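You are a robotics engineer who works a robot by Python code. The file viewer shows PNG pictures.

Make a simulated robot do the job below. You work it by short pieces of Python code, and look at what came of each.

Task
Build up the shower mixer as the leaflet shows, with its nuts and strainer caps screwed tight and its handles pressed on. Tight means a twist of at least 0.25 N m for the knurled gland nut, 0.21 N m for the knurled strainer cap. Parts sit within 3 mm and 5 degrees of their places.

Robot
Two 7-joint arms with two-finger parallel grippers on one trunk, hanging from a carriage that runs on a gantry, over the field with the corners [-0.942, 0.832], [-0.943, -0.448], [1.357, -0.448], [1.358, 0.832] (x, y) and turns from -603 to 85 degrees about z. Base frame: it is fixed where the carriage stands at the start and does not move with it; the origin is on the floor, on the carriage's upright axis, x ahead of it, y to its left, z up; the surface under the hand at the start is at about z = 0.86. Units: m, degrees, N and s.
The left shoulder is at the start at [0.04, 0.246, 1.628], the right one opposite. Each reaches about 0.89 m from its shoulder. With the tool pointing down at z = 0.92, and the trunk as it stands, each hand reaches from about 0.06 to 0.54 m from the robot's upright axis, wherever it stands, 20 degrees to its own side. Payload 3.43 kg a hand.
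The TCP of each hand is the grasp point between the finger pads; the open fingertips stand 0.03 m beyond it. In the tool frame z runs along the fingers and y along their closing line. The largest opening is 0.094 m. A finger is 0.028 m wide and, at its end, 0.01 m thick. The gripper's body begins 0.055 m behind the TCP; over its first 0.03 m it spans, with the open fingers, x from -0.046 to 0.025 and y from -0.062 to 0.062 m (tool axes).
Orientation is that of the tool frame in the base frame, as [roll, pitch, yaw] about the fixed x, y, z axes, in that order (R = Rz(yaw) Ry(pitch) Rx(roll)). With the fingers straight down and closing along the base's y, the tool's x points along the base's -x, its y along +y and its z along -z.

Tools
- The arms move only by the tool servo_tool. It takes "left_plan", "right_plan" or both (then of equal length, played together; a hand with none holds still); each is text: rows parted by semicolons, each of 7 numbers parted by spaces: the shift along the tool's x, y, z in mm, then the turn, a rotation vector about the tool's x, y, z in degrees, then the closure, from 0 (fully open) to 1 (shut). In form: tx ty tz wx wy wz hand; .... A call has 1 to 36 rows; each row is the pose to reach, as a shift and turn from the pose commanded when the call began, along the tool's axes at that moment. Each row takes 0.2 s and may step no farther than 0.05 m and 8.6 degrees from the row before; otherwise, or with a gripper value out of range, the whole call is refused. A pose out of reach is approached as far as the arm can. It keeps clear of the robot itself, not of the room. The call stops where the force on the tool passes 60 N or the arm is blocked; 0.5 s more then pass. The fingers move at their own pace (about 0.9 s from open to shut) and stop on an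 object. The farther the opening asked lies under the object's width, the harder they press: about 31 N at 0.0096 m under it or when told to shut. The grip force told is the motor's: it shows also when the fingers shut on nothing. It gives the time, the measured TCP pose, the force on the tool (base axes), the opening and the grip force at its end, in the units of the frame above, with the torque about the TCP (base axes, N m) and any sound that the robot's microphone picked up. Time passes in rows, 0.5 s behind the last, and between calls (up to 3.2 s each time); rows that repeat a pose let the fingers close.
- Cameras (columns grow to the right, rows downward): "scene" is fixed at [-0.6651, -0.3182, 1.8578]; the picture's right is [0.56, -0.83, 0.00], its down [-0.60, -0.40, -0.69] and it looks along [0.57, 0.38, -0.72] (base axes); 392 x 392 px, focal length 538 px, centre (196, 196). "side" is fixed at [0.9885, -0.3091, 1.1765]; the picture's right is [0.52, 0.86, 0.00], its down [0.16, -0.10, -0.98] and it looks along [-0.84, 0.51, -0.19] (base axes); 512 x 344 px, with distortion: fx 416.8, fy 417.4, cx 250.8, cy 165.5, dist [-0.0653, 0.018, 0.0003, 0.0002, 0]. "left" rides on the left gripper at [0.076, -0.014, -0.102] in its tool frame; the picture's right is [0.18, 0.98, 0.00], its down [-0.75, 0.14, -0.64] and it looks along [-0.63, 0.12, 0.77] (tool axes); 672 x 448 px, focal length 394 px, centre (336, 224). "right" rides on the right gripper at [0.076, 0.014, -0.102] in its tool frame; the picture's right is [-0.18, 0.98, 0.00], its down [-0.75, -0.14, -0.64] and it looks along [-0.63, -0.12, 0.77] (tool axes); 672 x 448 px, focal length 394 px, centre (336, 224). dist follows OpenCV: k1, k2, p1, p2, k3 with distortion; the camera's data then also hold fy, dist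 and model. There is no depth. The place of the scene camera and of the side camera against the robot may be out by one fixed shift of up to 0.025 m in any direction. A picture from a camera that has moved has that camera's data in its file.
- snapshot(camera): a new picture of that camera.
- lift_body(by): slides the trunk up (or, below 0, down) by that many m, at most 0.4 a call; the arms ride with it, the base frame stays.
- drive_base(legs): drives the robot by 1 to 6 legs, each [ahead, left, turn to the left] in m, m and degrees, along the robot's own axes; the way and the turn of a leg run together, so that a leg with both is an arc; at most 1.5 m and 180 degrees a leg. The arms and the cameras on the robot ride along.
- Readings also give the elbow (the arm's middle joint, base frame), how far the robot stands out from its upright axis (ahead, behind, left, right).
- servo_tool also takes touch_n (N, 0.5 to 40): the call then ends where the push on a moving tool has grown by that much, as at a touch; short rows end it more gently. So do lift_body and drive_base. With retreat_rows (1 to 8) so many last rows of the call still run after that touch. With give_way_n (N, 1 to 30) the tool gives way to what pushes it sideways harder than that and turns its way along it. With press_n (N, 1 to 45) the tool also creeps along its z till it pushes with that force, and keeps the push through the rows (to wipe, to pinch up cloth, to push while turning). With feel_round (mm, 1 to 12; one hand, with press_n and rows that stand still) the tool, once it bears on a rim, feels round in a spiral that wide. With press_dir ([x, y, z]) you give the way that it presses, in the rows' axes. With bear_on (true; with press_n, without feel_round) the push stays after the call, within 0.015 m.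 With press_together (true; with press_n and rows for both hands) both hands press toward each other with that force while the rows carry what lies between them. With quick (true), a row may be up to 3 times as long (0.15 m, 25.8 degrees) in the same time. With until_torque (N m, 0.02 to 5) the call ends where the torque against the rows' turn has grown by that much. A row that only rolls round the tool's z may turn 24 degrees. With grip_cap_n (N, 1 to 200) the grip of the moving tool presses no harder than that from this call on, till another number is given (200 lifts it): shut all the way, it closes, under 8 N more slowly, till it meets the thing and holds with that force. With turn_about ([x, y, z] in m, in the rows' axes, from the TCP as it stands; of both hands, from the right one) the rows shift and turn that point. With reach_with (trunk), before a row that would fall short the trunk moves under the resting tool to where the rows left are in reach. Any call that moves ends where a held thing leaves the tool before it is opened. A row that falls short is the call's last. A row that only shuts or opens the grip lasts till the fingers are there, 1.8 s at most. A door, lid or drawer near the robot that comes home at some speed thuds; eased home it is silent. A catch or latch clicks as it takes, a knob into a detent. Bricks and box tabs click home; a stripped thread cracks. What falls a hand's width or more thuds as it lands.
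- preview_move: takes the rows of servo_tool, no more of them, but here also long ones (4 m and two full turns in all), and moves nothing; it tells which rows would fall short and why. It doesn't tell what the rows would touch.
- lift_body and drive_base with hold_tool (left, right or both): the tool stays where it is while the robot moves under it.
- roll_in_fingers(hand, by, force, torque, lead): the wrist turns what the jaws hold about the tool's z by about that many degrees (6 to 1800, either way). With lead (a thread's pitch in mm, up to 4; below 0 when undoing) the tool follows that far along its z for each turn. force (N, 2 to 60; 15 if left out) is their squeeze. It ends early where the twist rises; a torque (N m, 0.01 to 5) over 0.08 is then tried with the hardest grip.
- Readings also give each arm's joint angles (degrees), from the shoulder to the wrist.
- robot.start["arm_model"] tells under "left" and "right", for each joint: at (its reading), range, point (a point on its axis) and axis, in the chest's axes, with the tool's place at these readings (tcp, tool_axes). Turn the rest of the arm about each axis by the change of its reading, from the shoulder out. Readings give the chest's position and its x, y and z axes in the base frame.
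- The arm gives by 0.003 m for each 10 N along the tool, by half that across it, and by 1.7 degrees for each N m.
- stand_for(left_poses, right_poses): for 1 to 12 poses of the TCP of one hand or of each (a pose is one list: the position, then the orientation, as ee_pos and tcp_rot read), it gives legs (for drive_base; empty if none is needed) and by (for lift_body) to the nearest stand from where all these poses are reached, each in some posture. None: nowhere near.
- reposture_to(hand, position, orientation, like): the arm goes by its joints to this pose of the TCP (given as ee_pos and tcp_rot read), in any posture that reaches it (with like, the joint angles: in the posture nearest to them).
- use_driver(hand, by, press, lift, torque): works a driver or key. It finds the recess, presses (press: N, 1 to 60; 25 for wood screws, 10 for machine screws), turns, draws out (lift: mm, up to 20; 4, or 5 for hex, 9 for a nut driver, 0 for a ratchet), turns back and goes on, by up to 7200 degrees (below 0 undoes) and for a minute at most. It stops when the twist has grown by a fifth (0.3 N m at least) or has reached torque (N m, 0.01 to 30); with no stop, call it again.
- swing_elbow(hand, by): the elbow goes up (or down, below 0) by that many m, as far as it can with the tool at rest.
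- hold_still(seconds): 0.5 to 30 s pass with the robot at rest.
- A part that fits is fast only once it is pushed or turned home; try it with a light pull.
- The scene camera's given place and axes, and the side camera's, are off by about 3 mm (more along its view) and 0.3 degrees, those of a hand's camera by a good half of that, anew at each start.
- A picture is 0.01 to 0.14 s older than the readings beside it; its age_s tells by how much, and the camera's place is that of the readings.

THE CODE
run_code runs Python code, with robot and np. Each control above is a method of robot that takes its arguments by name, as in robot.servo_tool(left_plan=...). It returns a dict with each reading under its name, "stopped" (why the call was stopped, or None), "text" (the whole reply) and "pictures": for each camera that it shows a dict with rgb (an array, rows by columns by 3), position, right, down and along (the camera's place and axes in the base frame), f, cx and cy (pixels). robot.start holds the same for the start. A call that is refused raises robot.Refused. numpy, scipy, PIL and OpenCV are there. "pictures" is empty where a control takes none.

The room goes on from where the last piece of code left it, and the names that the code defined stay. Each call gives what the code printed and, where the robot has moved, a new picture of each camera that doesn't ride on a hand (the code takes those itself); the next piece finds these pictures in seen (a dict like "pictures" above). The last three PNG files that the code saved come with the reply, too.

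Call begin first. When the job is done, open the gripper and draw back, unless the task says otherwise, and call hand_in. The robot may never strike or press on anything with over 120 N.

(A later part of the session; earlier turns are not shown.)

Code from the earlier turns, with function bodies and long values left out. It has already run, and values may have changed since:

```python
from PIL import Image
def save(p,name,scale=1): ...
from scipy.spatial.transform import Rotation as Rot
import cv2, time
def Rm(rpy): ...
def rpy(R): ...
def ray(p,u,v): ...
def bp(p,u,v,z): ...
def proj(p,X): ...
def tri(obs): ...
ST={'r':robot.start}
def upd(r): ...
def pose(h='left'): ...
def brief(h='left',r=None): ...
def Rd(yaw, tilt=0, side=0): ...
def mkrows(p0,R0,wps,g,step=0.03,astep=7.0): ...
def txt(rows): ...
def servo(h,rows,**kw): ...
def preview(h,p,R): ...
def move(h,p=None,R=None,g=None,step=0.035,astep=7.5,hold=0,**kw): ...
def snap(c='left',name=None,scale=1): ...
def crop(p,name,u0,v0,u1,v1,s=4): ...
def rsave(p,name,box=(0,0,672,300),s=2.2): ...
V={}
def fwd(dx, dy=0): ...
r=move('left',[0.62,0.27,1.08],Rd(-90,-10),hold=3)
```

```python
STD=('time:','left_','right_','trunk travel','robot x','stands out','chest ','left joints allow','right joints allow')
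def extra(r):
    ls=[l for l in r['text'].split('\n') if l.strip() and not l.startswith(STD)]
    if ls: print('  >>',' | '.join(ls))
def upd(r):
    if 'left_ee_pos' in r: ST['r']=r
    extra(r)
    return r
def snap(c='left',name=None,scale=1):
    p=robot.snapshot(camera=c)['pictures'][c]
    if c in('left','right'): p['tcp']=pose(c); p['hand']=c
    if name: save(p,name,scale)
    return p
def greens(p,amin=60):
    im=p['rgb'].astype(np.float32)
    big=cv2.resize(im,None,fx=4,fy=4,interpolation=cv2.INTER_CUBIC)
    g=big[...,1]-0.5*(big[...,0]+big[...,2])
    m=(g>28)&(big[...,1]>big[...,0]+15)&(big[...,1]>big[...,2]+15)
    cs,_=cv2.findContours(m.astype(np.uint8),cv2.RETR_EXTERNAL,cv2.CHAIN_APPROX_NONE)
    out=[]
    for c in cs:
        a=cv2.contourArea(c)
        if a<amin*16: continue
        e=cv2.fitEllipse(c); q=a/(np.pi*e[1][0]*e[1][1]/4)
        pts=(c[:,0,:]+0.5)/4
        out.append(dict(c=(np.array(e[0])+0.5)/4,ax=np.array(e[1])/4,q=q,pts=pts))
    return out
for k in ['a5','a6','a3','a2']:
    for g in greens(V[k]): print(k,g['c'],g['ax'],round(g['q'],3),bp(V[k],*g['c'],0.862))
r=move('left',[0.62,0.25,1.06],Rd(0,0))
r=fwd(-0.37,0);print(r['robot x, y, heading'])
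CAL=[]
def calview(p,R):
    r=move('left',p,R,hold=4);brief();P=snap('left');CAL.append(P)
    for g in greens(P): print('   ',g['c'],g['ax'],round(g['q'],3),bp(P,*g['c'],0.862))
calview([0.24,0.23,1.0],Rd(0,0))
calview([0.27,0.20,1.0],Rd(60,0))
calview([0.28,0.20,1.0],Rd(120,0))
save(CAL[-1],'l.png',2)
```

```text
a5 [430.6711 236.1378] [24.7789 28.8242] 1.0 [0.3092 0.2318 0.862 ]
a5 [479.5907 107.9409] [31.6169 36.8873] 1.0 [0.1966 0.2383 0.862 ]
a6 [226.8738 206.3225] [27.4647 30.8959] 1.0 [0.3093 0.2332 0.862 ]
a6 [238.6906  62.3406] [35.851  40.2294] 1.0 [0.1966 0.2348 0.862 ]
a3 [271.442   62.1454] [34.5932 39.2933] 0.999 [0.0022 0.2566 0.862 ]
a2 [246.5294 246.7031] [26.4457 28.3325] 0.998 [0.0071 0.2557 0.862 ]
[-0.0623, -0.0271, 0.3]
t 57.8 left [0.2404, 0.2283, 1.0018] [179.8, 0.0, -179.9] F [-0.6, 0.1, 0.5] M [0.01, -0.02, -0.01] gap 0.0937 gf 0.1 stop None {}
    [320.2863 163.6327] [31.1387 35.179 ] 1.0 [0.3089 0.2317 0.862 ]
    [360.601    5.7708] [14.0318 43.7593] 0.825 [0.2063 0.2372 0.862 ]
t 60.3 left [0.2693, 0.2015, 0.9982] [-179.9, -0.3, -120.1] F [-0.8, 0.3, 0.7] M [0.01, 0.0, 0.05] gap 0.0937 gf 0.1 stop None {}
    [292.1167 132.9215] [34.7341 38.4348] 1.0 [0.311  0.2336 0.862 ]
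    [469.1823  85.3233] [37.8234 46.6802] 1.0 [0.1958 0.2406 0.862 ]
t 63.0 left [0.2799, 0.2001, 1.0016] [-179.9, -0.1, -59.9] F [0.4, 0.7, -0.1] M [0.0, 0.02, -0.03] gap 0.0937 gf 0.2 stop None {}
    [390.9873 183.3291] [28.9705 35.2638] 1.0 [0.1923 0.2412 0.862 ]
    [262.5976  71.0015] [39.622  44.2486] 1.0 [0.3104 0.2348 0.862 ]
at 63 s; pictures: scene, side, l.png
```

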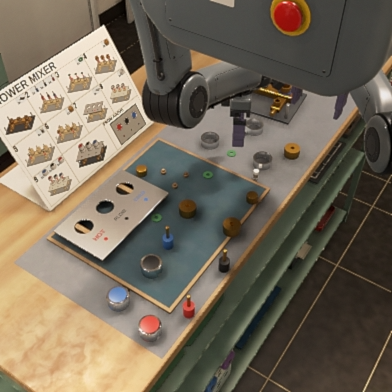

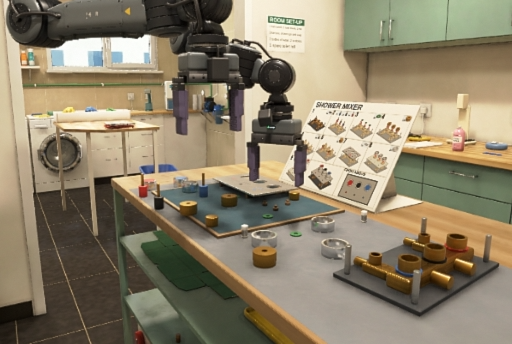

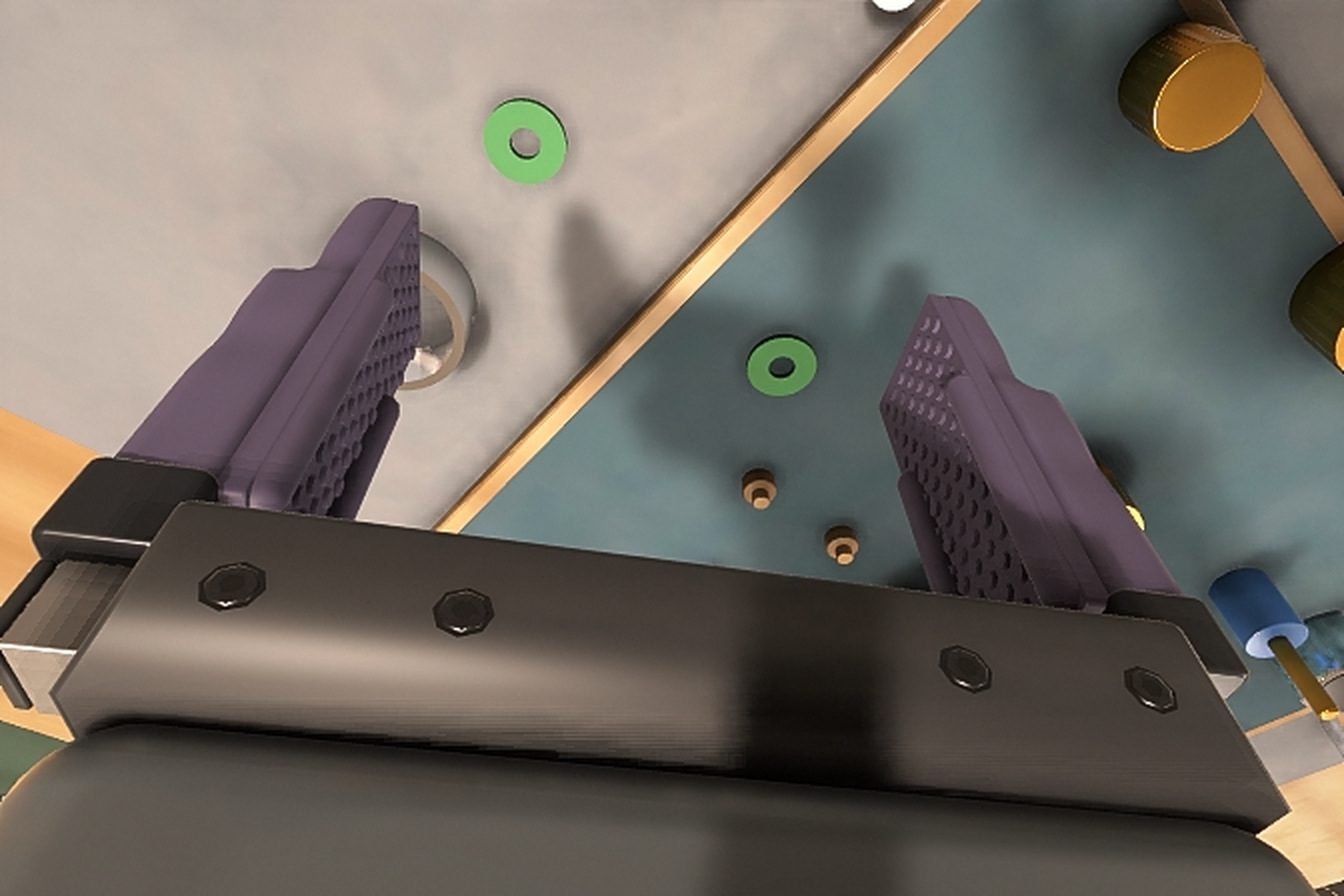

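```python
calview([0.27,0.24,0.96],Rd(90,0))
calview([0.24,0.21,1.0],Rd(75,-15))
calview([0.23,0.20,0.98],Rd(45,15))
calview([0.20,0.24,1.02],Rd(0,-10))
calview([0.16,0.24,0.95],Rd(0,0))
calview([0.29,0.23,0.94],Rd(0,0))
calview([0.24,0.27,1.0],Rd(-50,0))
calview([0.25,0.26,1.0],Rd(-90,-10))
calview([0.27,0.29,1.0],Rd(-130,0))
calview([0.31,0.25,0.94],Rd(-130,0))
calview([0.20,0.255,0.94],Rd(-90,0))
calview([0.25,0.26,0.96],Rd(-90,15))
calview([0.20,0.25,1.0],Rd(-20,0,15))
calview([0.20,0.22,1.0],Rd(10,0,-15))
print(ST['r']['left_joint angles'])
```

```text
t 64.9 left [0.2702, 0.2414, 0.9603] [180.0, 0.3, -89.9] F [0.4, 0.4, 0.1] M [-0.02, -0.01, 0.01] gap 0.0937 gf 0.1 stop None {}
    [477.0787 110.4041] [42.9104 53.5561] 1.0 [0.1958 0.2387 0.862 ]
    [258.6014  56.8947] [48.9658 55.2767] 1.0 [0.3119 0.2329 0.862 ]
t 67.5 left [0.24, 0.2086, 0.9991] [-180.0, -15.4, -105.2] F [0.6, -0.3, 0.3] M [0.01, -0.02, -0.01] gap 0.0937 gf 0.0 stop None {}
    [224.0581 170.3391] [34.2076 37.5334] 0.979 [0.3098 0.233  0.862 ]
    [665.8769 167.924 ] [14.6384 33.7984] 0.839 [0.0045 0.2621 0.862 ]
    [393.8364 160.871 ] [36.4725 39.1413] 1.0 [0.1962 0.2378 0.862 ]
t 69.6 left [0.2297, 0.2018, 0.9812] [179.9, 15.0, -135.0] F [-0.4, 0.5, 0.0] M [0.0, 0.02, 0.01] gap 0.0937 gf 0.1 stop None {}
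    [269.8004 127.7514] [29.7645 39.1847] 1.0 [0.3115 0.2333 0.862 ]
    [437.1067  48.522 ] [44.6006 53.7607] 1.0 [0.1991 0.241  0.862 ]
t 71.9 left [0.2, 0.2396, 1.02] [179.7, -9.7, -179.9] F [-0.3, 0.0, 0.3] M [0.01, -0.02, 0.01] gap 0.0937 gf 0.0 stop None {}
    [294.6098 232.0077] [27.0969 31.2783] 1.0 [0.3111 0.2323 0.862 ]
    [321.1548  92.1624] [39.07   40.5871] 1.0 [0.1987 0.2357 0.862 ]
t 73.4 left [0.1584, 0.2413, 0.9506] [-179.8, -0.3, -179.9] F [-0.7, -0.1, -0.4] M [-0.01, -0.02, 0.01] gap 0.0937 gf 0.1 stop None {}
    [313.6167 168.2633] [41.7351 47.0491] 1.0 [0.2021 0.2369 0.862 ]
t 75.1 left [0.2918, 0.2294, 0.9377] [180.0, 0.1, 180.0] F [0.9, 0.7, 1.2] M [-0.01, 0.01, -0.04] gap 0.0937 gf 0.1 stop None {}
    [336.8622 145.1353] [44.5968 48.8853] 1.0 [0.3105 0.2336 0.862 ]
t 77.4 left [0.2378, 0.2665, 1.0002] [180.0, -0.1, 129.9] F [-0.1, 0.0, -0.3] M [-0.03, -0.03, -0.02] gap 0.0937 gf 0.0 stop None {}
    [361.7181 173.2467] [29.8815 34.4123] 1.0 [0.3089 0.2319 0.862 ]
    [244.5263  45.4304] [42.9909 49.8124] 1.0 [0.1958 0.2322 0.862 ]
t 79.5 left [0.2521, 0.2616, 1.0001] [179.9, -10.0, 90.2] F [0.5, -1.0, -0.2] M [0.04, -0.01, -0.02] gap 0.0937 gf 0.0 stop None {}
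    [404.2948 160.3244] [33.7938 37.2735] 1.0 [0.3092 0.2336 0.862 ]
    [234.4874 131.6864] [37.8752 42.281 ] 1.0 [0.1946 0.2338 0.862 ]
t 81.6 left [0.27, 0.2894, 0.9997] [179.8, 0.0, 49.8] F [0.2, -1.0, 0.2] M [0.0, 0.0, 0.0] gap 0.0937 gf 0.1 stop None {}
    [283.4226 187.827 ] [29.5099 35.8512] 1.0 [0.1914 0.2308 0.862 ]
    [433.0909 111.6974] [34.8944 41.111 ] 1.0 [0.309  0.2322 0.862 ]
t 83.1 left [0.311, 0.2494, 0.9435] [-179.7, -0.2, 49.9] F [0.0, -0.2, 0.1] M [-0.02, -0.02, 0.01] gap 0.0937 gf 0.1 stop None {}
    [195.0837 228.1081] [ 9.2259 24.3452] 0.908 [0.1937 0.2234 0.862 ]
    [353.1837 131.0507] [42.8806 46.3715] 1.0 [0.3088 0.2331 0.862 ]
t 85.2 left [0.1996, 0.2578, 0.9381] [-180.0, 0.0, 89.9] F [-0.1, 0.8, 0.1] M [-0.01, -0.02, -0.01] gap 0.0937 gf 0.1 stop None {}
    [527.4863 181.0177] [33.4145 43.4491] 0.98 [0.3107 0.2337 0.862 ]
    [320.7717 153.6853] [45.1892 50.9375] 1.0 [0.1967 0.2301 0.862 ]
t 86.7 left [0.2486, 0.2577, 0.9611] [179.8, 15.3, 90.2] F [0.1, -0.3, 0.8] M [0.01, 0.0, -0.02] gap 0.0937 gf 0.0 stop None {}
    [445.777  105.4624] [36.9078 48.5128] 1.0 [0.3092 0.233  0.862 ]
    [230.5459  70.0735] [42.6769 55.6991] 1.0 [0.1942 0.2301 0.862 ]
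t 89.6 left [0.2008, 0.2502, 0.9981] [165.0, -0.3, 159.9] F [0.8, 0.3, 0.0] M [-0.02, 0.0, -0.01] gap 0.0937 gf 0.1 stop None {}
    [290.2657 205.4416] [26.3936 33.0328] 1.0 [0.31   0.2315 0.862 ]
    [250.0875  61.2327] [46.2495 48.7764] 1.0 [0.1996 0.2347 0.862 ]
t 91.7 left [0.1997, 0.2193, 0.9998] [-165.1, -0.1, -169.9] F [-0.7, 0.6, 0.0] M [-0.01, -0.02, -0.01] gap 0.0937 gf 0.0 stop None {}
    [345.9178 217.6717] [26.4297 32.4416] 1.0 [0.3099 0.2331 0.862 ]
    [418.9241  90.0828] [43.5591 45.657 ] 1.0 [0.199  0.2367 0.862 ]
[-17.1, 27.7, -10.1, 95.1, -57.6, -46.4, 81.5]
at 92 s; pictures: scene, side
```

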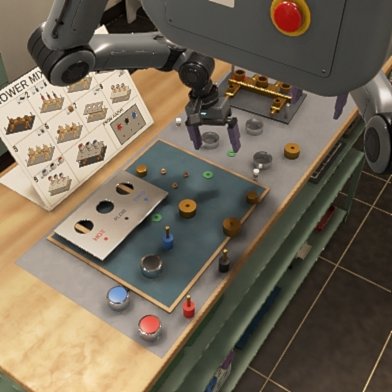

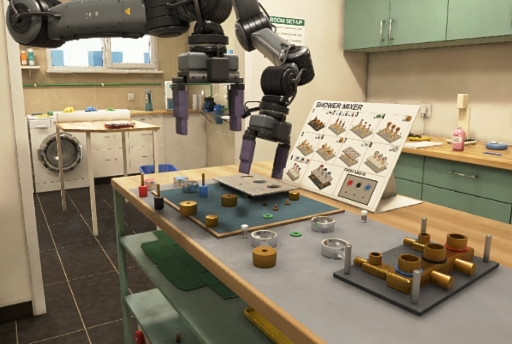

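```python
from scipy.optimize import least_squares
HE={'left':np.zeros(6),'right':np.zeros(6)}
def cam(p,he=None):
    he=HE[p.get('hand','left')] if he is None else he
    C=np.stack([p['right'],p['down'],p['along']],1)
    U,_,Vt=np.linalg.svd(C);C=U@Vt
    pos=np.array(p['position'])+C@he[:3]
    C2=C@Rot.from_rotvec(he[3:]).as_matrix()
    q=dict(p);q.update(position=pos,right=C2[:,0],down=C2[:,1],along=C2[:,2]);return q
def circfit(xy):
    A=np.c_[2*xy,np.ones(len(xy))];s=np.linalg.lstsq(A,(xy**2).sum(1),rcond=None)[0]
    return s[:2],np.sqrt(s[2]+s[0]**2+s[1]**2)
def bpN(q,uv,z):
    uv=np.asarray(uv,float)
    d=np.array(q['along'])+((uv[:,0]-q['cx'])/q['f'])[:,None]*np.array(q['right'])+((uv[:,1]-q['cy'])/q['f'])[:,None]*np.array(q['down'])
    o=np.array(q['position']);return o+d*((z-o[2])/d[:,2])[:,None]
obs=[]
for i,P in enumerate(CAL+[V['a5'],V['a6']]):
    for g in greens(P):
        if g['q']<0.995: continue
        X=bp(P,*g['c'],0.862)
        j=0 if abs(X[0]-0.31)<0.02 else 1
        obs.append((i,P,j,g['pts'][::6]))
def res(x,show=False):
    he=x[:6];W=x[6:12].reshape(2,3);out=[]
    for i,P,j,pts in obs:
        q=cam(P,he);c,rad=circfit(bpN(q,pts,W[j,2])[:,:2])
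        e=(c-W[j,:2])*1000;out+=list(e)
        if show: print(i,j,e.round(2),round(rad*1000,2))
    out+=list(he[:3]/0.002*0.3)+list(he[3:]/np.radians(0.2)*0.3)
    return np.array(out)
x0=np.r_[np.zeros(6),0.31,0.233,0.862,0.197,0.236,0.868]
s=least_squares(res,x0,x_scale=1e-3);print(s.x[:3]*1000,np.degrees(s.x[3:6]),s.x[6:]);res(s.x,True)
print(np.sqrt(np.diag(np.linalg.inv(s.jac.T@s.jac)))*0.4*1000)
```

```text
[ 0.4807 -0.724  -0.9694] [-0.1836  0.0466  0.2279] [0.3098 0.2331 0.8631 0.1966 0.2364 0.8711]
0 0 [-1.29 -0.62] 12.63
1 0 [0.16 0.44] 12.67
1 1 [-0.07  0.84] 12.5
2 1 [-0.41  1.04] 12.57
2 0 [-0.01  0.64] 12.61
3 1 [ 2.02 -0.79] 12.6
3 0 [ 1.17 -0.77] 12.45
4 1 [ 0.2  -0.84] 12.54
5 0 [0.34 0.14] 12.74
5 1 [0.47 0.01] 12.71
6 0 [ 1.02 -0.13] 12.82
6 1 [0.12 0.02] 12.8
7 1 [0.02 0.86] 12.95
8 0 [0.27 1.17] 12.57
9 0 [-0.48 -0.48] 12.61
9 1 [-0.91 -0.25] 12.61
10 0 [0.24 0.59] 12.53
10 1 [0.25 0.71] 12.62
11 1 [-0.39 -1.44] 12.82
11 0 [ 0.09 -1.4 ] 12.55
12 0 [-0.07 -0.12] 11.81
13 1 [ 0.35 -1.13] 12.68
14 0 [0.17 0.35] 12.61
14 1 [0.42 0.45] 12.66
15 0 [ 0.07 -0.93] 12.86
15 1 [-0.03 -0.61] 12.77
16 0 [-0.53  0.72] 12.8
16 1 [-0.64  0.65] 12.69
17 0 [-0.22 -0.48] 12.6
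17 1 [-0.35 -0.47] 12.71
18 0 [-0.94  0.86] 12.5
18 1 [-1.05  0.95] 12.57
[0.4489 0.6123 0.4613 1.7335 1.627  1.5159 0.1545 0.1292 0.488  0.1428 0.128  0.5116]
at 92 s; pictures: none, as the robot has not moved
```

```python
HE['left']=s.x[:6].copy()
def T2(*a):  # picks on 2x pictures
    return tri([(cam(V[k]),u/2,v/2) for k,u,v in a])
print('blue',T2(('b1',611,221),('b2',716,63),('b3',596,297)))
print('black',T2(('b1',830,232),('b2',697,283),('b3',603,76)))
print('red',T2(('b1',1043,245),('b2',681,462)))
print('sB',T2(('b1',620,16),('b2',892,75),('b3',439,276)))
print('sR',T2(('b1',1073,50),('b2',820,453)))
print('postBfar',T2(('b1',491,324),('b3',687,405)))
print('postRfar',T2(('b1',1126,357),('b2',590,541)))
print('postRnear',T2(('a7',876,548),('b2',869,553),('a8',1271,600)))
print('nut3',T2(('a8',548,209),('a7',14,113)))
print('nut2',T2(('a4',529,408),('a3',4,252)))
print('str1',T2(('a5',656,357),('a6',156,282)))
print('str2',T2(('a5',1262,582),('a6',887,526),('a7',1042,63)))
print('sleeve a',T2(('a6',625,461),('a8',1196,52),('b2',1300,368)))
print('sleeve c',T2(('b2',1140,159),('b3',151,178)))
print('handle k',T2(('a1',783,377),('a2',252,146)))
print('plate c1',T2(('a1',1065,282),('a2',582,38)))
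print('plate red dot',T2(('a1',1096,419),('a2',654,214)))
print('plate blue dot',T2(('a3',668,217),('a4',1104,376)))
print('plate blk dot',T2(('a2',622,411),('a4',1190,176)))
print('plate hole cold',T2(('a3',852,246),('a4',1257,398)))
print('plate hole hot',T2(('a2',838,244),('a1',1246,441)))
for k,u,v in [('a2',582,38),('a2',1016,126),('a3',558,339),('a4',1302,522)]: print(bp(cam(V[k]),u/2,v/2,0.887))
```

```text
blue (array([0.6052, 0.2266, 0.914 ]), [1.01, 0.94, 0.63])
black (array([0.5971, 0.3007, 0.9117]), [1.51, 1.38, 0.15])
red (array([0.5888, 0.3773, 0.9117]), [0.6, 0.6])
sB (array([0.5445, 0.2204, 0.9015]), [0.97, 1.03, 0.35])
sR (array([0.5278, 0.3695, 0.9008]), [0.5, 0.5])
postBfar (array([0.6449, 0.192 , 0.9224]), [0.11, 0.11])
postRfar (array([0.6216, 0.4199, 0.9176]), [0.79, 0.79])
postRnear (array([0.4988, 0.4055, 0.9181]), [0.74, 0.74, 1.25])
nut3 (array([0.4002, 0.0941, 0.8803]), [0.59, 0.59])
nut2 (array([0.0697, 0.0885, 0.8948]), [0.73, 0.73])
str1 (array([0.2649, 0.1323, 0.8834]), [0.1, 0.1])
str2 (array([0.3256, 0.4224, 0.8832]), [0.58, 1.02, 0.5])
sleeve a (array([0.3129, 0.3055, 0.8772]), [0.95, 1.31, 1.89])
sleeve c (array([0.4307, 0.2319, 0.8769]), [0.36, 0.36])
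handle k (array([-0.1266,  0.1749,  0.8964]), [0.06, 0.06])
plate c1 (array([-0.1758,  0.2732,  0.8855]), [0.2, 0.2])
plate red dot (array([-0.1265,  0.3047,  0.8895]), [0.23, 0.23])
plate blue dot (array([0.0237, 0.3056, 0.8888]), [1.22, 1.22])
plate blk dot (array([-0.0506,  0.3052,  0.8885]), [0.7, 0.7])
plate hole cold (array([0.023 , 0.3729, 0.8872]), [1.13, 1.13])
plate hole hot (array([-0.1272,  0.3708,  0.8898]), [0.08, 0.08])
[-0.1756  0.2733  0.887 ]
[-0.1753  0.4216  0.887 ]
[0.0729 0.273  0.887 ]
[0.0748 0.4221 0.887 ]
at 92 s; pictures: none, as the robot has not moved
```

```python
r=move('left',[0.29,0.233,0.97],Rd(0),hold=2)
r=move('left',[0.29,0.233,0.94],Rd(0),hold=2);print(r['left_joint angles'])
PT=snap('left')
# nominal camera in tool frame, from readings
def camtool(P):
    p,R=P['tcp'];return R.T@(P['position']-p),R.T@np.stack([P['right'],P['down'],P['along']],1)
acc=[camtool(P) for P in CAL]
print(np.mean([a[0] for a in acc],0),np.std([a[0] for a in acc],0));print(np.mean([a[1] for a in acc],0),np.std([a[1] for a in acc],0).max())
tot=np.zeros(3)
for d in [(0,0,0),(1,0,0),(1,0,0),(-2,0,0),(0,1,0),(0,1,0),(0,-2,0),(0.5,0.5,0),(-0.5,-0.5,0),(10,0,0),(-10,0,0),(0,10,0),(0,-10,0),(0,0,-20),(0,0,20)]:
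    r=servo('left',[list(d)+[0,0,0,0]]*2);tot+=d
    P=snap('left');g=[g for g in greens(P) if g['q']>0.99][0]
    c,rad=circfit(bpN(cam(PT),g['pts'],0.8631)[:,:2])
    print(tot,r['left_ee_pos'],r['left_tcp_rot'],(c*1000).round(2),round(rad*1000,2))
```

```text
[4.4, 24.2, -27.9, 70.6, -43.4, -54.6, 65.6]
[ 0.0762 -0.0143 -0.1032] [0.0009 0.0009 0.0008]
[[ 0.1839 -0.7536 -0.6311]
 [ 0.983   0.1411  0.1179]
 [ 0.0001 -0.642   0.7667]] 0.00113453809569545
[0. 0. 0.] [0.2894, 0.231, 0.9372] [-179.9, 0.1, -180.0] [309.99 233.39] 12.56
[1. 0. 0.] [0.287, 0.2309, 0.9376] [-179.9, 0.1, -180.0] [310.93 234.01] 12.57
[2. 0. 0.] [0.2876, 0.2314, 0.938] [-179.9, 0.1, -180.0] [311.69 234.63] 12.5
[0. 0. 0.] [0.2895, 0.2303, 0.9378] [-179.9, 0.1, -180.0] [310.33 234.93] 12.6
[0. 1. 0.] [0.289, 0.2308, 0.9354] [-179.9, 0.1, -180.0] [311.06 235.07] 12.65
[0. 2. 0.] [0.289, 0.2326, 0.9374] [-179.9, 0.1, -180.0] [309.9  233.61] 12.55
[0. 0. 0.] [0.2889, 0.2314, 0.9373] [-179.9, 0.1, -180.0] [310.11 235.16] 12.58
[0.5 0.5 0. ] [0.2889, 0.2299, 0.9355] [-179.9, 0.1, -180.0] [311.12 235.07] 12.61
[0. 0. 0.] [0.2892, 0.2298, 0.9356] [-179.9, 0.1, -180.0] [310.72 235.24] 12.61
[10.  0.  0.] [0.2783, 0.2296, 0.9368] [-179.9, 0.2, -180.0] [320.6  235.79] 12.6
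[0. 0. 0.] [0.2874, 0.2321, 0.9378] [-179.9, 0.1, -180.0] [312.59 235.17] 12.57
[ 0. 10.  0.] [0.2869, 0.241, 0.9374] [-179.9, 0.1, -180.0] [312.6  225.34] 12.64
[0. 0. 0.] [0.2871, 0.2284, 0.9356] [-179.9, 0.1, -180.0] [312.53 236.98] 12.68
[  0.   0. -20.] [0.2869, 0.2289, 0.9556] [-179.9, 0.2, -180.0] [302.66 234.62] 11.37
[0. 0. 0.] [0.2908, 0.2298, 0.9335] [-179.9, 0.1, -180.0] [311.98 236.69] 12.87
at 104 s; pictures: scene, side
```

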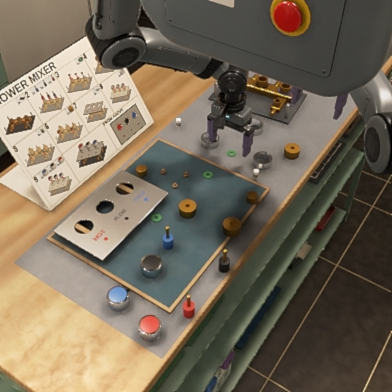

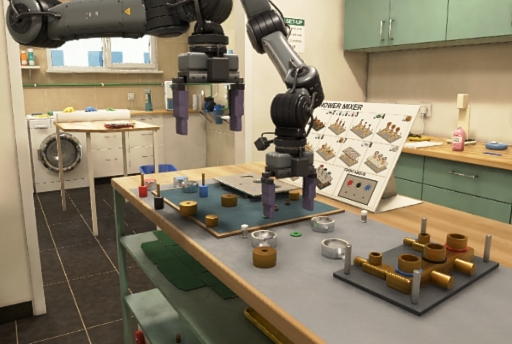

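```python
def meas(tag,r):
    P=snap('left');g=[g for g in greens(P) if g['q']>0.99][0]
    c,rad=circfit(bpN(cam(PT),g['pts'],0.8631)[:,:2])
    print(tag,r['time'],r['left_ee_pos'],P['position'],(c*1000).round(2),round(rad*1000,2),r['left_joint angles'])
for i in range(4): meas('zero',servo('left',[[0,0,0,0,0,0,0]]*2))
for i in range(2): meas('hold',upd(robot.hold_still(seconds=1)))
for i in range(3):
    meas('up',servo('left',[[0,0,-k,0,0,0,0] for k in range(1,6)]+[[0,0,-k,0,0,0,0] for k in range(4,-1,-1)]))
for i in range(3):
    meas('uptouch',servo('left',[[0,0,-5,0,0,0,0],[0,0,0,0,0,0,0]],touch_n=5))
for i in range(4):
    meas('tiny',servo('left',[[0.1,0,0,0,0,0,0]]))
```

```text
zero 104.1 [0.2909, 0.2295, 0.9337] [0.2124 0.2152 1.0369] [311.55 237.15] 12.81 [4.5, 23.6, -28.2, 69.7, -42.1, -54.5, 64.5]
zero 104.6 [0.2909, 0.2296, 0.9337] [0.2123 0.2153 1.0369] [311.64 237.05] 12.85 [4.5, 23.6, -28.2, 69.7, -42.1, -54.5, 64.5]
zero 105.1 [0.2909, 0.2296, 0.9337] [0.2123 0.2153 1.0369] [311.63 237.06] 12.84 [4.5, 23.6, -28.2, 69.7, -42.1, -54.5, 64.5]
zero 105.6 [0.2909, 0.2295, 0.9337] [0.2123 0.2153 1.037 ] [311.6 237.1] 12.83 [4.5, 23.6, -28.2, 69.7, -42.1, -54.5, 64.5]
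hold 106.6 [0.2909, 0.2295, 0.9337] [0.2123 0.2152 1.037 ] [311.61 237.1 ] 12.84 [4.5, 23.6, -28.2, 69.7, -42.1, -54.5, 64.5]
hold 107.6 [0.2909, 0.2295, 0.9337] [0.2123 0.2152 1.037 ] [311.6 237.1] 12.82 [4.5, 23.6, -28.2, 69.7, -42.1, -54.5, 64.5]
up 110.0 [0.2884, 0.2309, 0.9358] [0.2107 0.2173 1.0373] [312.25 235.06] 12.66 [4.1, 23.8, -27.8, 70.4, -42.5, -54.7, 64.7]
up 112.4 [0.2895, 0.2292, 0.937] [0.2118 0.2164 1.039 ] [310.43 236.28] 12.65 [4.2, 23.7, -27.7, 70.4, -42.6, -54.9, 64.7]
up 114.8 [0.2883, 0.2313, 0.9363] [0.2124 0.2179 1.0371] [311.75 234.61] 12.62 [4.1, 23.8, -27.6, 70.3, -42.6, -54.7, 64.5]
uptouch 115.6 [0.29, 0.2303, 0.9348] [0.2139 0.2168 1.0377] [311.12 235.53] 12.67 [4.2, 23.6, -27.6, 70.2, -42.5, -54.8, 64.4]
uptouch 116.5 [0.2889, 0.2284, 0.935] [0.2138 0.2159 1.0373] [310.62 236.62] 12.7 [4.3, 23.5, -27.7, 70.2, -42.4, -54.9, 64.4]
uptouch 117.3 [0.2892, 0.2308, 0.9353] [0.2121 0.2175 1.0378] [310.96 235.34] 12.68 [4.2, 23.6, -27.5, 70.2, -42.5, -54.8, 64.3]
tiny 117.8 [0.2884, 0.2295, 0.9339] [0.2113 0.2162 1.0376] [311.8 235.7] 12.75 [4.1, 23.6, -27.6, 70.3, -42.4, -54.9, 64.4]
tiny 118.1 [0.2885, 0.2295, 0.9339] [0.2114 0.2163 1.0376] [311.83 235.7 ] 12.68 [4.1, 23.6, -27.6, 70.4, -42.4, -54.9, 64.4]
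tiny 118.4 [0.2885, 0.2296, 0.934] [0.2114 0.2163 1.0376] [311.78 235.68] 12.73 [4.1, 23.6, -27.6, 70.3, -42.4, -54.8, 64.4]
tiny 118.9 [0.288, 0.2291, 0.9351] [0.2103 0.2161 1.0383] [312.26 236.21] 12.66 [3.9, 23.7, -27.5, 70.8, -42.6, -55.0, 64.6]
at 119 s; pictures: scene, side
```

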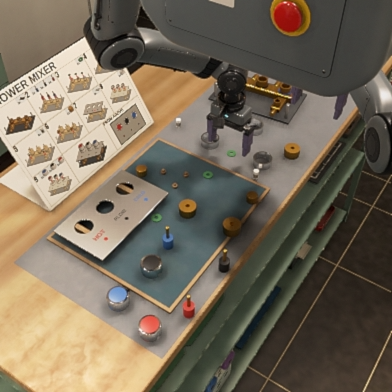

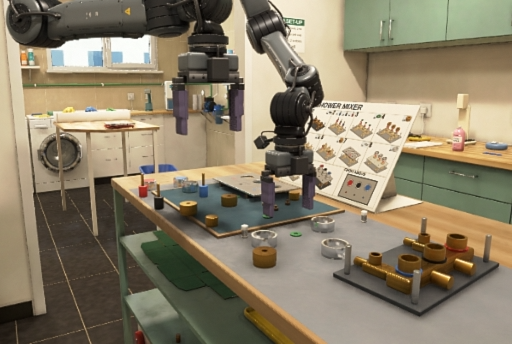

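```python
bx,by,_=ST['r']['robot x, y, heading']
r=move('right',[bx+0.30,by-0.25,1.22],Rd(0));brief('right');print(r['right_joint angles'])
r=move('left',[0.29,0.233,1.02],Rd(0))
r=upd(robot.lift_body(by=-0.08));brief();print(r['trunk travel left (down, up)'],r['chest position'])
meas('0',r)
for i in range(3):
    r=upd(robot.lift_body(by=0.02));meas('up',r)
    r=upd(robot.lift_body(by=-0.02,touch_n=4));meas('dn',r)
for i in range(3):
    r=upd(robot.lift_body(by=0.002));meas('up2',r);print(r['chest position'])
```

```text
>> right hand out of reach, approached as far as the arm can: row 7 (row 7: the arm would meet the robot's body; short by 0.009 m and 0.0 degrees)
t 120.8 right [0.2696, -0.1794, 1.1882] [179.8, 0.1, -179.7] F [-0.6, -0.2, -0.1] M [0.02, 0.01, 0.01] gap 0.0941 gf 0.1 stop None {}
[-13.3, 2.4, -15.1, 122.2, -2.8, -108.6, 18.3]
t 123.4 left [0.2888, 0.2333, 0.9417] [-179.8, 0.2, -180.0] F [-0.3, -0.1, -0.2] M [0.0, -0.02, 0.0] gap 0.0937 gf 0.1 stop None {}
[-0.701, 0.08] [-0.0641, -0.0252, 1.5485]
0 123.4 [0.2888, 0.2333, 0.9417] [0.2128 0.2205 1.043 ] [307.48 231.91] 12.27 [0.4, 22.7, -14.0, 86.4, -68.5, -66.0, 81.0]
up 124.4 [0.2897, 0.2328, 0.9604] [0.2135 0.22   1.0644] [298.05 230.57] 11.03 [0.4, 22.6, -13.9, 86.3, -68.6, -66.1, 81.0]
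dn 126.1 [0.2899, 0.2333, 0.9412] [0.2122 0.2198 1.0451] [307.35 231.72] 12.23 [0.4, 22.7, -14.2, 86.0, -67.7, -65.9, 80.5]
up 127.0 [0.2893, 0.2343, 0.9616] [0.2123 0.2195 1.062 ] [298.75 230.54] 11.07 [0.4, 22.7, -14.0, 86.3, -68.6, -66.1, 81.1]
dn 129.0 [0.2885, 0.2333, 0.9407] [0.2123 0.2188 1.0449] [307.49 232.2 ] 12.28 [0.4, 22.6, -14.1, 86.2, -68.1, -66.1, 80.7]
up 129.9 [0.2903, 0.2336, 0.9607] [0.2115 0.2198 1.0632] [298.3  230.51] 11.06 [0.5, 22.7, -14.1, 86.2, -68.4, -66.0, 80.9]
dn 131.8 [0.289, 0.2332, 0.9422] [0.213  0.2192 1.0433] [307.53 232.31] 12.23 [0.5, 22.7, -14.3, 86.1, -67.9, -65.9, 80.7]
up2 132.5 [0.2888, 0.2335, 0.9431] [0.2107 0.2191 1.0453] [307.1  231.77] 12.17 [0.4, 22.7, -13.9, 86.3, -68.6, -66.1, 81.1]
[-0.0649, -0.0258, 1.5495]
up2 133.3 [0.2895, 0.233, 0.9442] [0.2121 0.2198 1.0462] [306.12 231.64] 12.05 [0.5, 22.8, -14.2, 86.2, -68.3, -65.9, 81.0]
[-0.0633, -0.0263, 1.5512]
up2 133.9 [0.2898, 0.2332, 0.9465] [0.213  0.22   1.0498] [304.86 231.3 ] 11.93 [0.4, 22.6, -13.8, 86.5, -69.2, -66.2, 81.5]
[-0.0633, -0.0263, 1.5512]
at 134 s; pictures: scene, side
```

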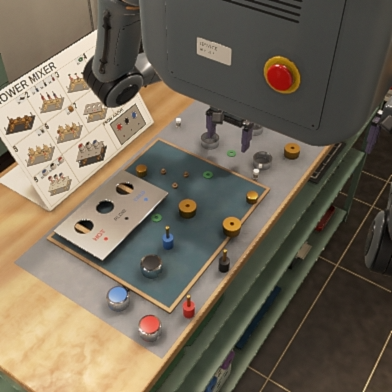

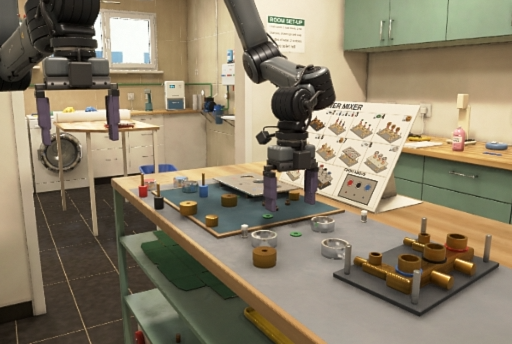

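```python
CN={'left':np.array([[0.1839,-0.7536,-0.6311],[0.983,0.1411,0.1179],[0.0,-0.642,0.7667]]),'right':np.array([[-0.1839,-0.7536,-0.6311],[0.983,-0.1411,-0.1179],[0.0,-0.642,0.7667]])}
for k in CN:
    U,_,Vt=np.linalg.svd(CN[k]);CN[k]=U@Vt
cN={'left':np.array([0.0762,-0.0143,-0.1028]),'right':np.array([0.0762,0.0143,-0.1028])}
def pest(P):
    h=P.get('hand','left')
    C=np.stack([P['right'],P['down'],P['along']],1);U,_,Vt=np.linalg.svd(C);R=U@Vt@CN[h].T
    p=np.array(P['position'])-R@cN[h]
    if 'tcp' in P: p=0.5*(p+P['tcp'][0])
    return p,R
def cam(P,he=None,pR=None):
    h=P.get('hand','left');he=HE[h] if he is None else he
    p,R=pest(P) if pR is None else pR
    C=R@CN[h];pos=p+R@cN[h]+C@he[:3];C2=C@Rot.from_rotvec(he[3:]).as_matrix()
    q=dict(P);q.update(position=pos,right=C2[:,0],down=C2[:,1],along=C2[:,2],p=p,R=R);return q
s=least_squares(res,s.x,x_scale=1e-3);print(s.x[:3]*1000,np.degrees(s.x[3:6]),s.x[6:],np.std(s.fun));HE['left']=s.x[:6].copy()
def circ(c,r,n=90):
    a=np.linspace(0,2*np.pi,n,endpoint=False);return np.array(c)+np.c_[r*np.cos(a),r*np.sin(a),0*a]
def view(q,name,center,half=60,s=8,circles=(),pts=(),grid=True):
    if len(center)==3: center=proj(q,center)
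    u0,v0=int(center[0]-half),int(center[1]-half*0.75);u1,v1=u0+2*half,v0+int(1.5*half)
    im=np.array(Image.fromarray(q['rgb']).crop((u0,v0,u1,v1)).resize(((u1-u0)*s,(v1-v0)*s),Image.BICUBIC))
    for c in circles:
        uv=(proj(q,circ(c[0],c[1],48))-[u0,v0])*s
        for a in uv: cv2.circle(im,(int(a[0]),int(a[1])),1,c[2] if len(c)>2 else (0,255,255),-1)
    for X in pts:
        a=((proj(q,X) if len(X)==3 else np.array(X))-[u0,v0])*s;cv2.drawMarker(im,(int(a[0]),int(a[1])),(255,0,255),cv2.MARKER_CROSS,10,1)
    if grid:
        st=10 if half<=80 else 20
        for u in range((u0//st+1)*st,u1,st):
            cv2.line(im,((u-u0)*s,0),((u-u0)*s,8),(255,255,0),1);cv2.putText(im,str(u),((u-u0)*s-12,20),0,0.4,(255,255,0),1)
        for v in range((v0//st+1)*st,v1,st):
            cv2.line(im,(0,(v-v0)*s),(8,(v-v0)*s),(255,255,0),1);cv2.putText(im,str(v),(10,(v-v0)*s+4),0,0.4,(255,255,0),1)
    if name: Image.fromarray(im).save(name)
    return im
print('redc',bp(cam(V['a1']),441/2,199/2,0.885),'blackc',bp(cam(V['a4']),434/2,101/2,0.885),'bluec',T2(('a1',764,552),('a4',869,112)))
r=upd(robot.lift_body(by=0.07))
r=upd(robot.reposture_to(hand='left',position=[0.27,0.22,1.05],orientation=[180,0,180],like=[-10,0,0,95,0,-90,0]));brief();print(r['left_joint angles'],r['trunk travel left (down, up)'])
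```

```text
[ 0.1492  0.0765 -2.4782] [-0.1938  0.1027  0.1427] [0.3102 0.2329 0.864  0.1966 0.2361 0.8719] 0.5095450057976748
redc [-0.1668  0.046   0.885 ] blackc [-0.0278  0.0457  0.885 ] bluec (array([-0.0499,  0.1857,  0.8961]), [0.11, 0.11])
t 137.4 left [0.2703, 0.2201, 1.0506] [179.9, 0.1, 180.0] F [-0.3, 0.1, 0.0] M [0.04, 0.01, 0.01] gap 0.0937 gf 0.1 stop None {}
[-15.4, 0.4, 2.5, 102.5, -17.7, -86.9, 14.5] [-0.777, 0.004]
at 137 s; pictures: scene, side
```

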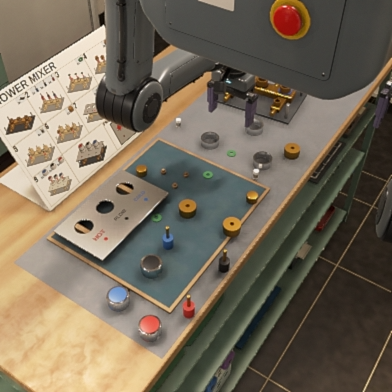

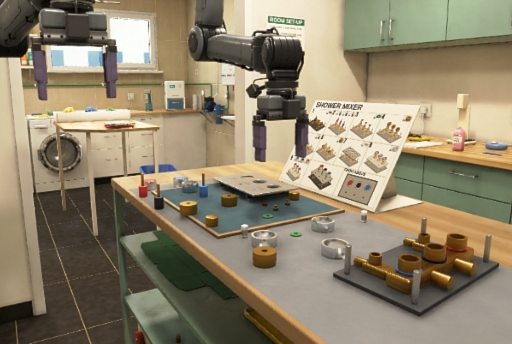

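```python
def grip(g,h='left',n=3,**kw):
    return servo(h,[[0,0,0,0,0,0,g]]*n,**kw)
def gapg(gap): return float(np.clip(1-gap/0.0937,0,1))
def lift(by,**kw): return upd(robot.lift_body(by=float(by),**kw))
def force(h='left',t=1.0):
    r=upd(robot.hold_still(seconds=t));return np.array(r[h+'_wrist_force']),np.array(r[h+'_moment'])
r=move('left',[0.28,0.19,1.03],Rd(0),hold=1)
r=grip(1.0);brief()
r=lift(-0.12);brief()
Pc=snap('left','l.png',2)
r=lift(-0.03,touch_n=3);brief();print(force());P=snap('left');print(pest(P)[0])
r=lift(0.003);brief();print(force());P=snap('left');print(pest(P)[0])
r=lift(-0.01,touch_n=2);brief();print(force());P=snap('left');print(pest(P)[0])
r=lift(0.03);brief()
q=cam(Pc,pR=(np.zeros(3),np.eye(3)))
view(q,'l2.png',[0,0,0.02],half=70,s=8,pts=[[0.014,0,0.03],[0.014,0.01,0.03],[0.014,-0.01,0.03],[0.014,0,0],[0.014,0,-0.02]])
q=cam(PT,pR=(np.zeros(3),np.eye(3)))
view(q,'l3.png',[320,160],half=180,s=4,pts=[[a,b,c] for a in(0.014,-0.014) for b in (0.04685,-0.04685) for c in (0.03,0)])
```

```text
t 140.1 left [0.2808, 0.1909, 1.0284] [180.0, -0.2, 180.0] F [0.0, -0.4, -0.4] M [0.02, 0.02, -0.01] gap 0.0002 gf 20.6 stop None {}
t 142.1 left [0.2793, 0.1892, 0.9088] [180.0, -0.2, 180.0] F [0.7, 0.4, 0.5] M [0.0, 0.0, -0.01] gap 0.0002 gf 21.0 stop None {}
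  >> stopped: the force on the tool changed by as much as was asked; the commanded pose is now the measured one
t 144.1 left [0.279, 0.1902, 0.8906] [180.0, -0.2, 180.0] F [-0.1, 0.2, -0.3] M [0.01, 0.0, -0.02] gap 0.0002 gf 20.9 stop the force on the tool changed by as much as was asked; the commanded pose is now the measured one {}
(array([-0.2, -0.7, -0.3]), array([0.01, 0.01, 0.02]))
[0.2791 0.1894 0.8909]
t 145.8 left [0.2787, 0.1885, 0.8928] [180.0, -0.2, 180.0] F [-0.4, -0.1, -0.4] M [-0.03, -0.03, 0.02] gap 0.0002 gf 21.5 stop None {}
(array([ 0.5, -0.4, -0.1]), array([0.03, 0.  , 0.  ]))
[0.2788 0.189  0.893 ]
  >> stopped: the force on the tool changed by as much as was asked; the commanded pose is now the measured one
t 147.9 left [0.2799, 0.1886, 0.8906] [180.0, -0.2, 179.9] F [-0.2, -1.2, 0.4] M [0.0, 0.0, 0.02] gap 0.0002 gf 20.8 stop the force on the tool changed by as much as was asked; the commanded pose is now the measured one {}
(array([-0.4,  0.5,  0.3]), array([0.  , 0.03, 0.03]))
[0.2793 0.1887 0.8903]
t 149.9 left [0.2795, 0.1894, 0.92] [180.0, -0.2, 179.9] F [-0.1, 0.5, -0.3] M [0.0, 0.01, 0.0] gap 0.0002 gf 20.8 stop None {}
at 150 s; pictures: scene, side, l.png, l2.png, l3.png
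```

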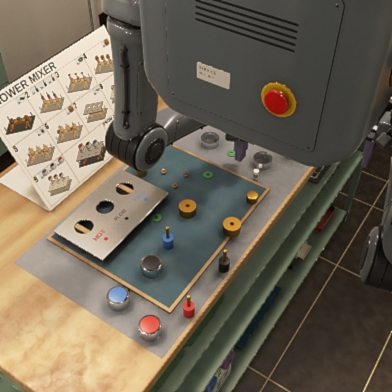

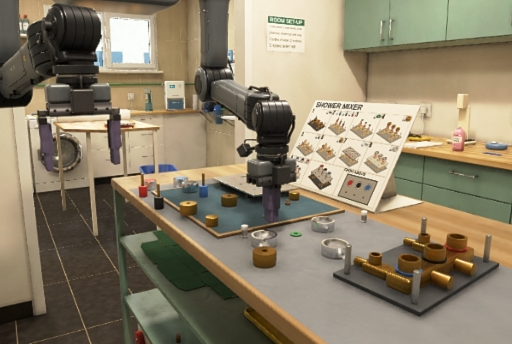

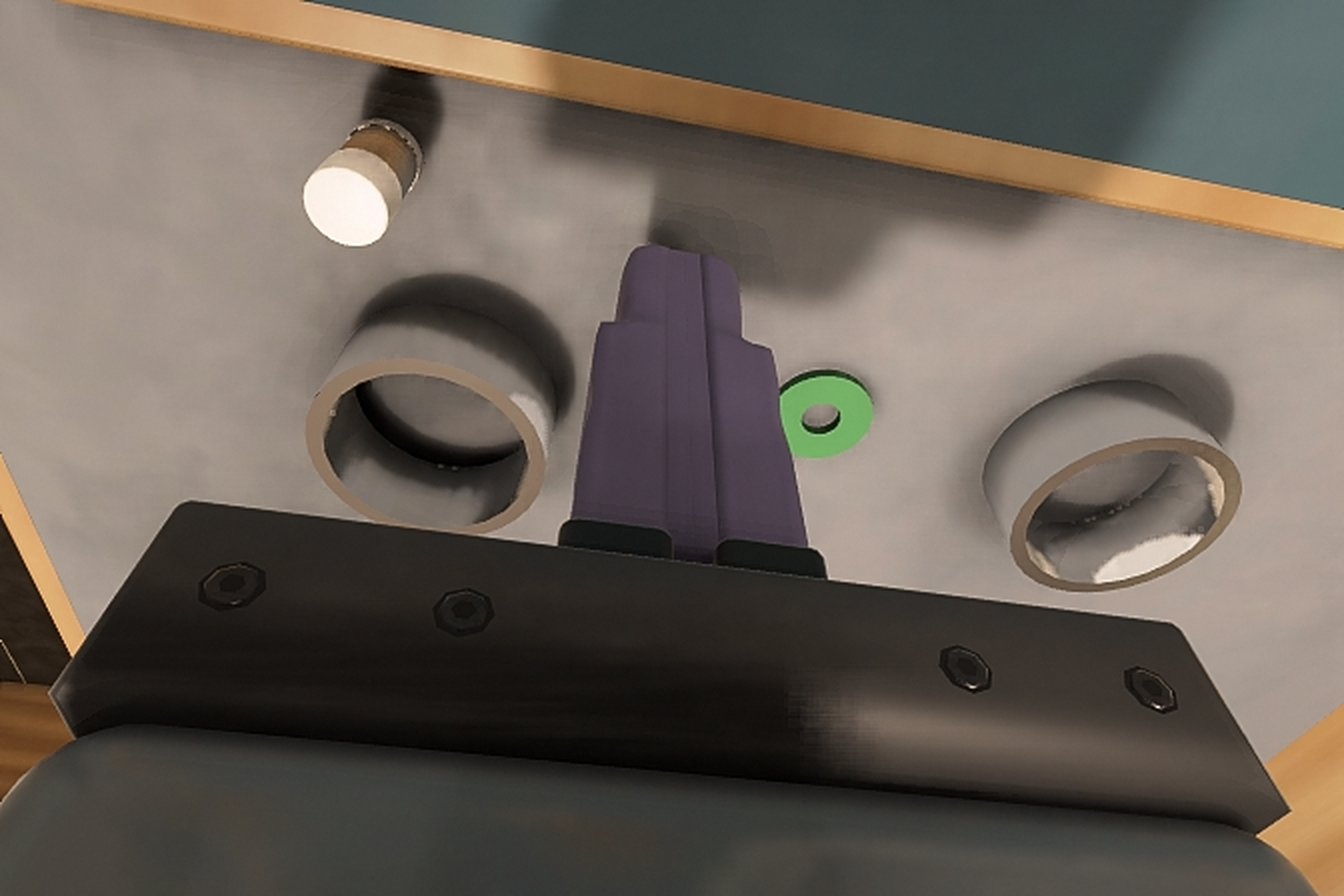

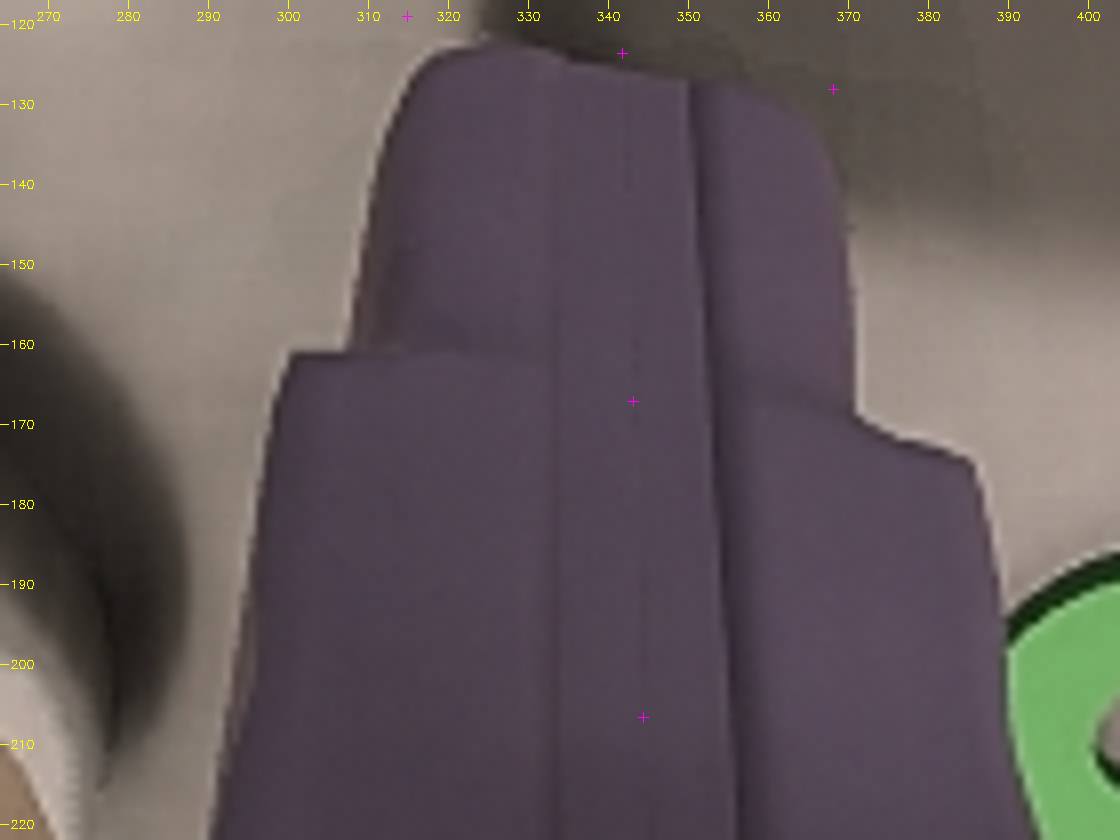

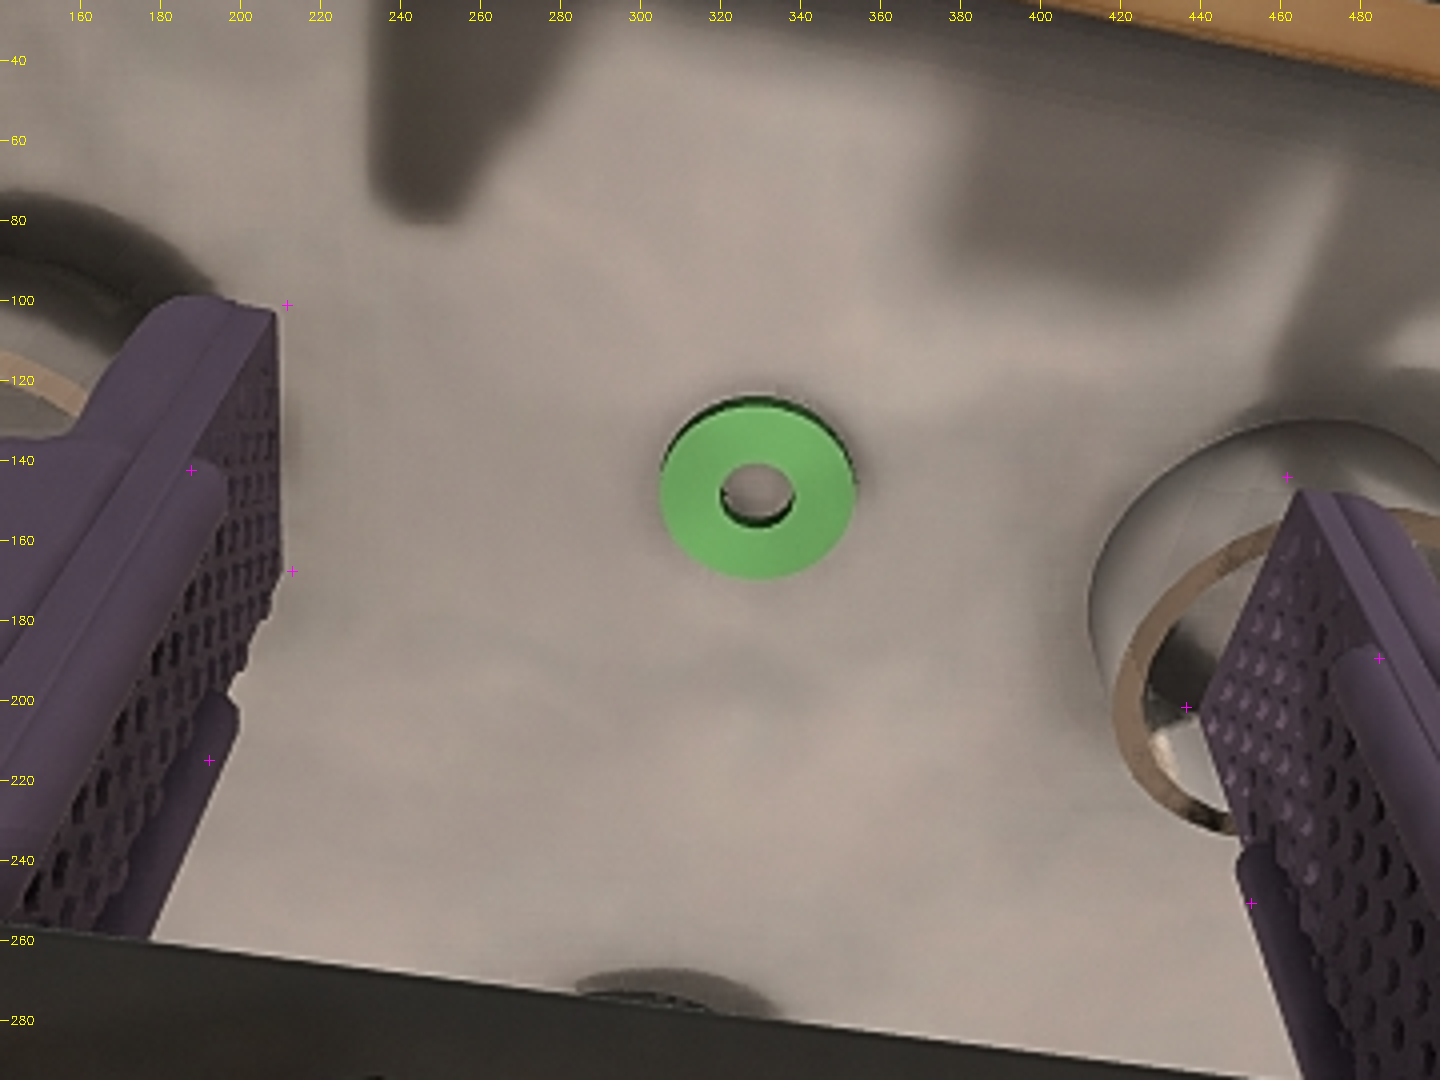

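```python
FT=np.array([[208.8,103.0],[210.8,167.5],[465,147.3],[440,202.5]])
def res2(x):
    q=cam(PT,x[:6],pR=(np.zeros(3),np.eye(3)));w=x[12];g=0.04685
    X=np.array([[w,-g,.03],[-w,-g,.03],[w,g,.03],[-w,g,.03]])
    return np.r_[res(x[:12]),(proj(q,X)-FT).ravel()*1.0]
s2=least_squares(res2,np.r_[s.x,0.0135],x_scale=1e-3);print(s2.x[:3]*1000,np.degrees(s2.x[3:6]),s2.x[6:],np.std(s2.fun[:-14]),s2.fun[-8:])
HE['left']=s2.x[:6].copy()
def drive_to(x,y,hd=0.0):
    bx,by,h=ST['r']['robot x, y, heading'];c,s_=np.cos(np.radians(h)),np.sin(np.radians(h));dx,dy=x-bx,y-by
    return upd(robot.drive_base(legs=[[float(c*dx+s_*dy),float(-s_*dx+c*dy),float(hd-h)]]))
OFF=np.array([0.33,0.24])
def lift_to(z,h='left',**kw):
    dz=z-pose(h)[0][2];dn,up=ST['r']['trunk travel left (down, up)']
    if dz>up-0.002:
        if up>0.004: lift(up-0.002)
        p,R=pose(h);return move(h,[p[0],p[1],z],R)
    return lift(dz,**kw)
def goto(x,y,yaw=0,z=1.0):
    if pose()[0][2]<z-0.005: lift_to(z)
    drive_to(x-OFF[0],y-OFF[1])
    return move('left',[x,y,z],Rd(yaw),hold=1)
r=grip(0.4)
r=goto(-0.167,0.046,0,1.0);brief();print(r['trunk travel left (down, up)'],r['left_joint angles'])
r=lift_to(0.97)
P=snap('left','l.png',2);q=cam(P)
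view(q,'l2.png',[-0.167,0.046,0.89],half=70,s=8)
```

```text
[-0.2156 -1.0597  0.421 ] [-0.272   0.1857  0.1459] [0.3097 0.233  0.8638 0.1971 0.2361 0.8713 0.0133] 0.6181151395855023 [ 0.9159  0.3359  0.2253  0.2694 -0.9201 -0.337  -0.6757 -0.0109]
t 156.8 left [-0.1681, 0.0454, 1.0018] [-179.9, -0.1, 179.8] F [0.1, 0.6, 1.0] M [0.0, -0.02, 0.05] gap 0.0564 gf 0.0 stop None {}
[-0.749, 0.032] [-18.3, 1.6, 1.0, 101.7, -16.7, -83.3, 15.9]
at 158 s; pictures: scene, side, l.png, l2.png
```

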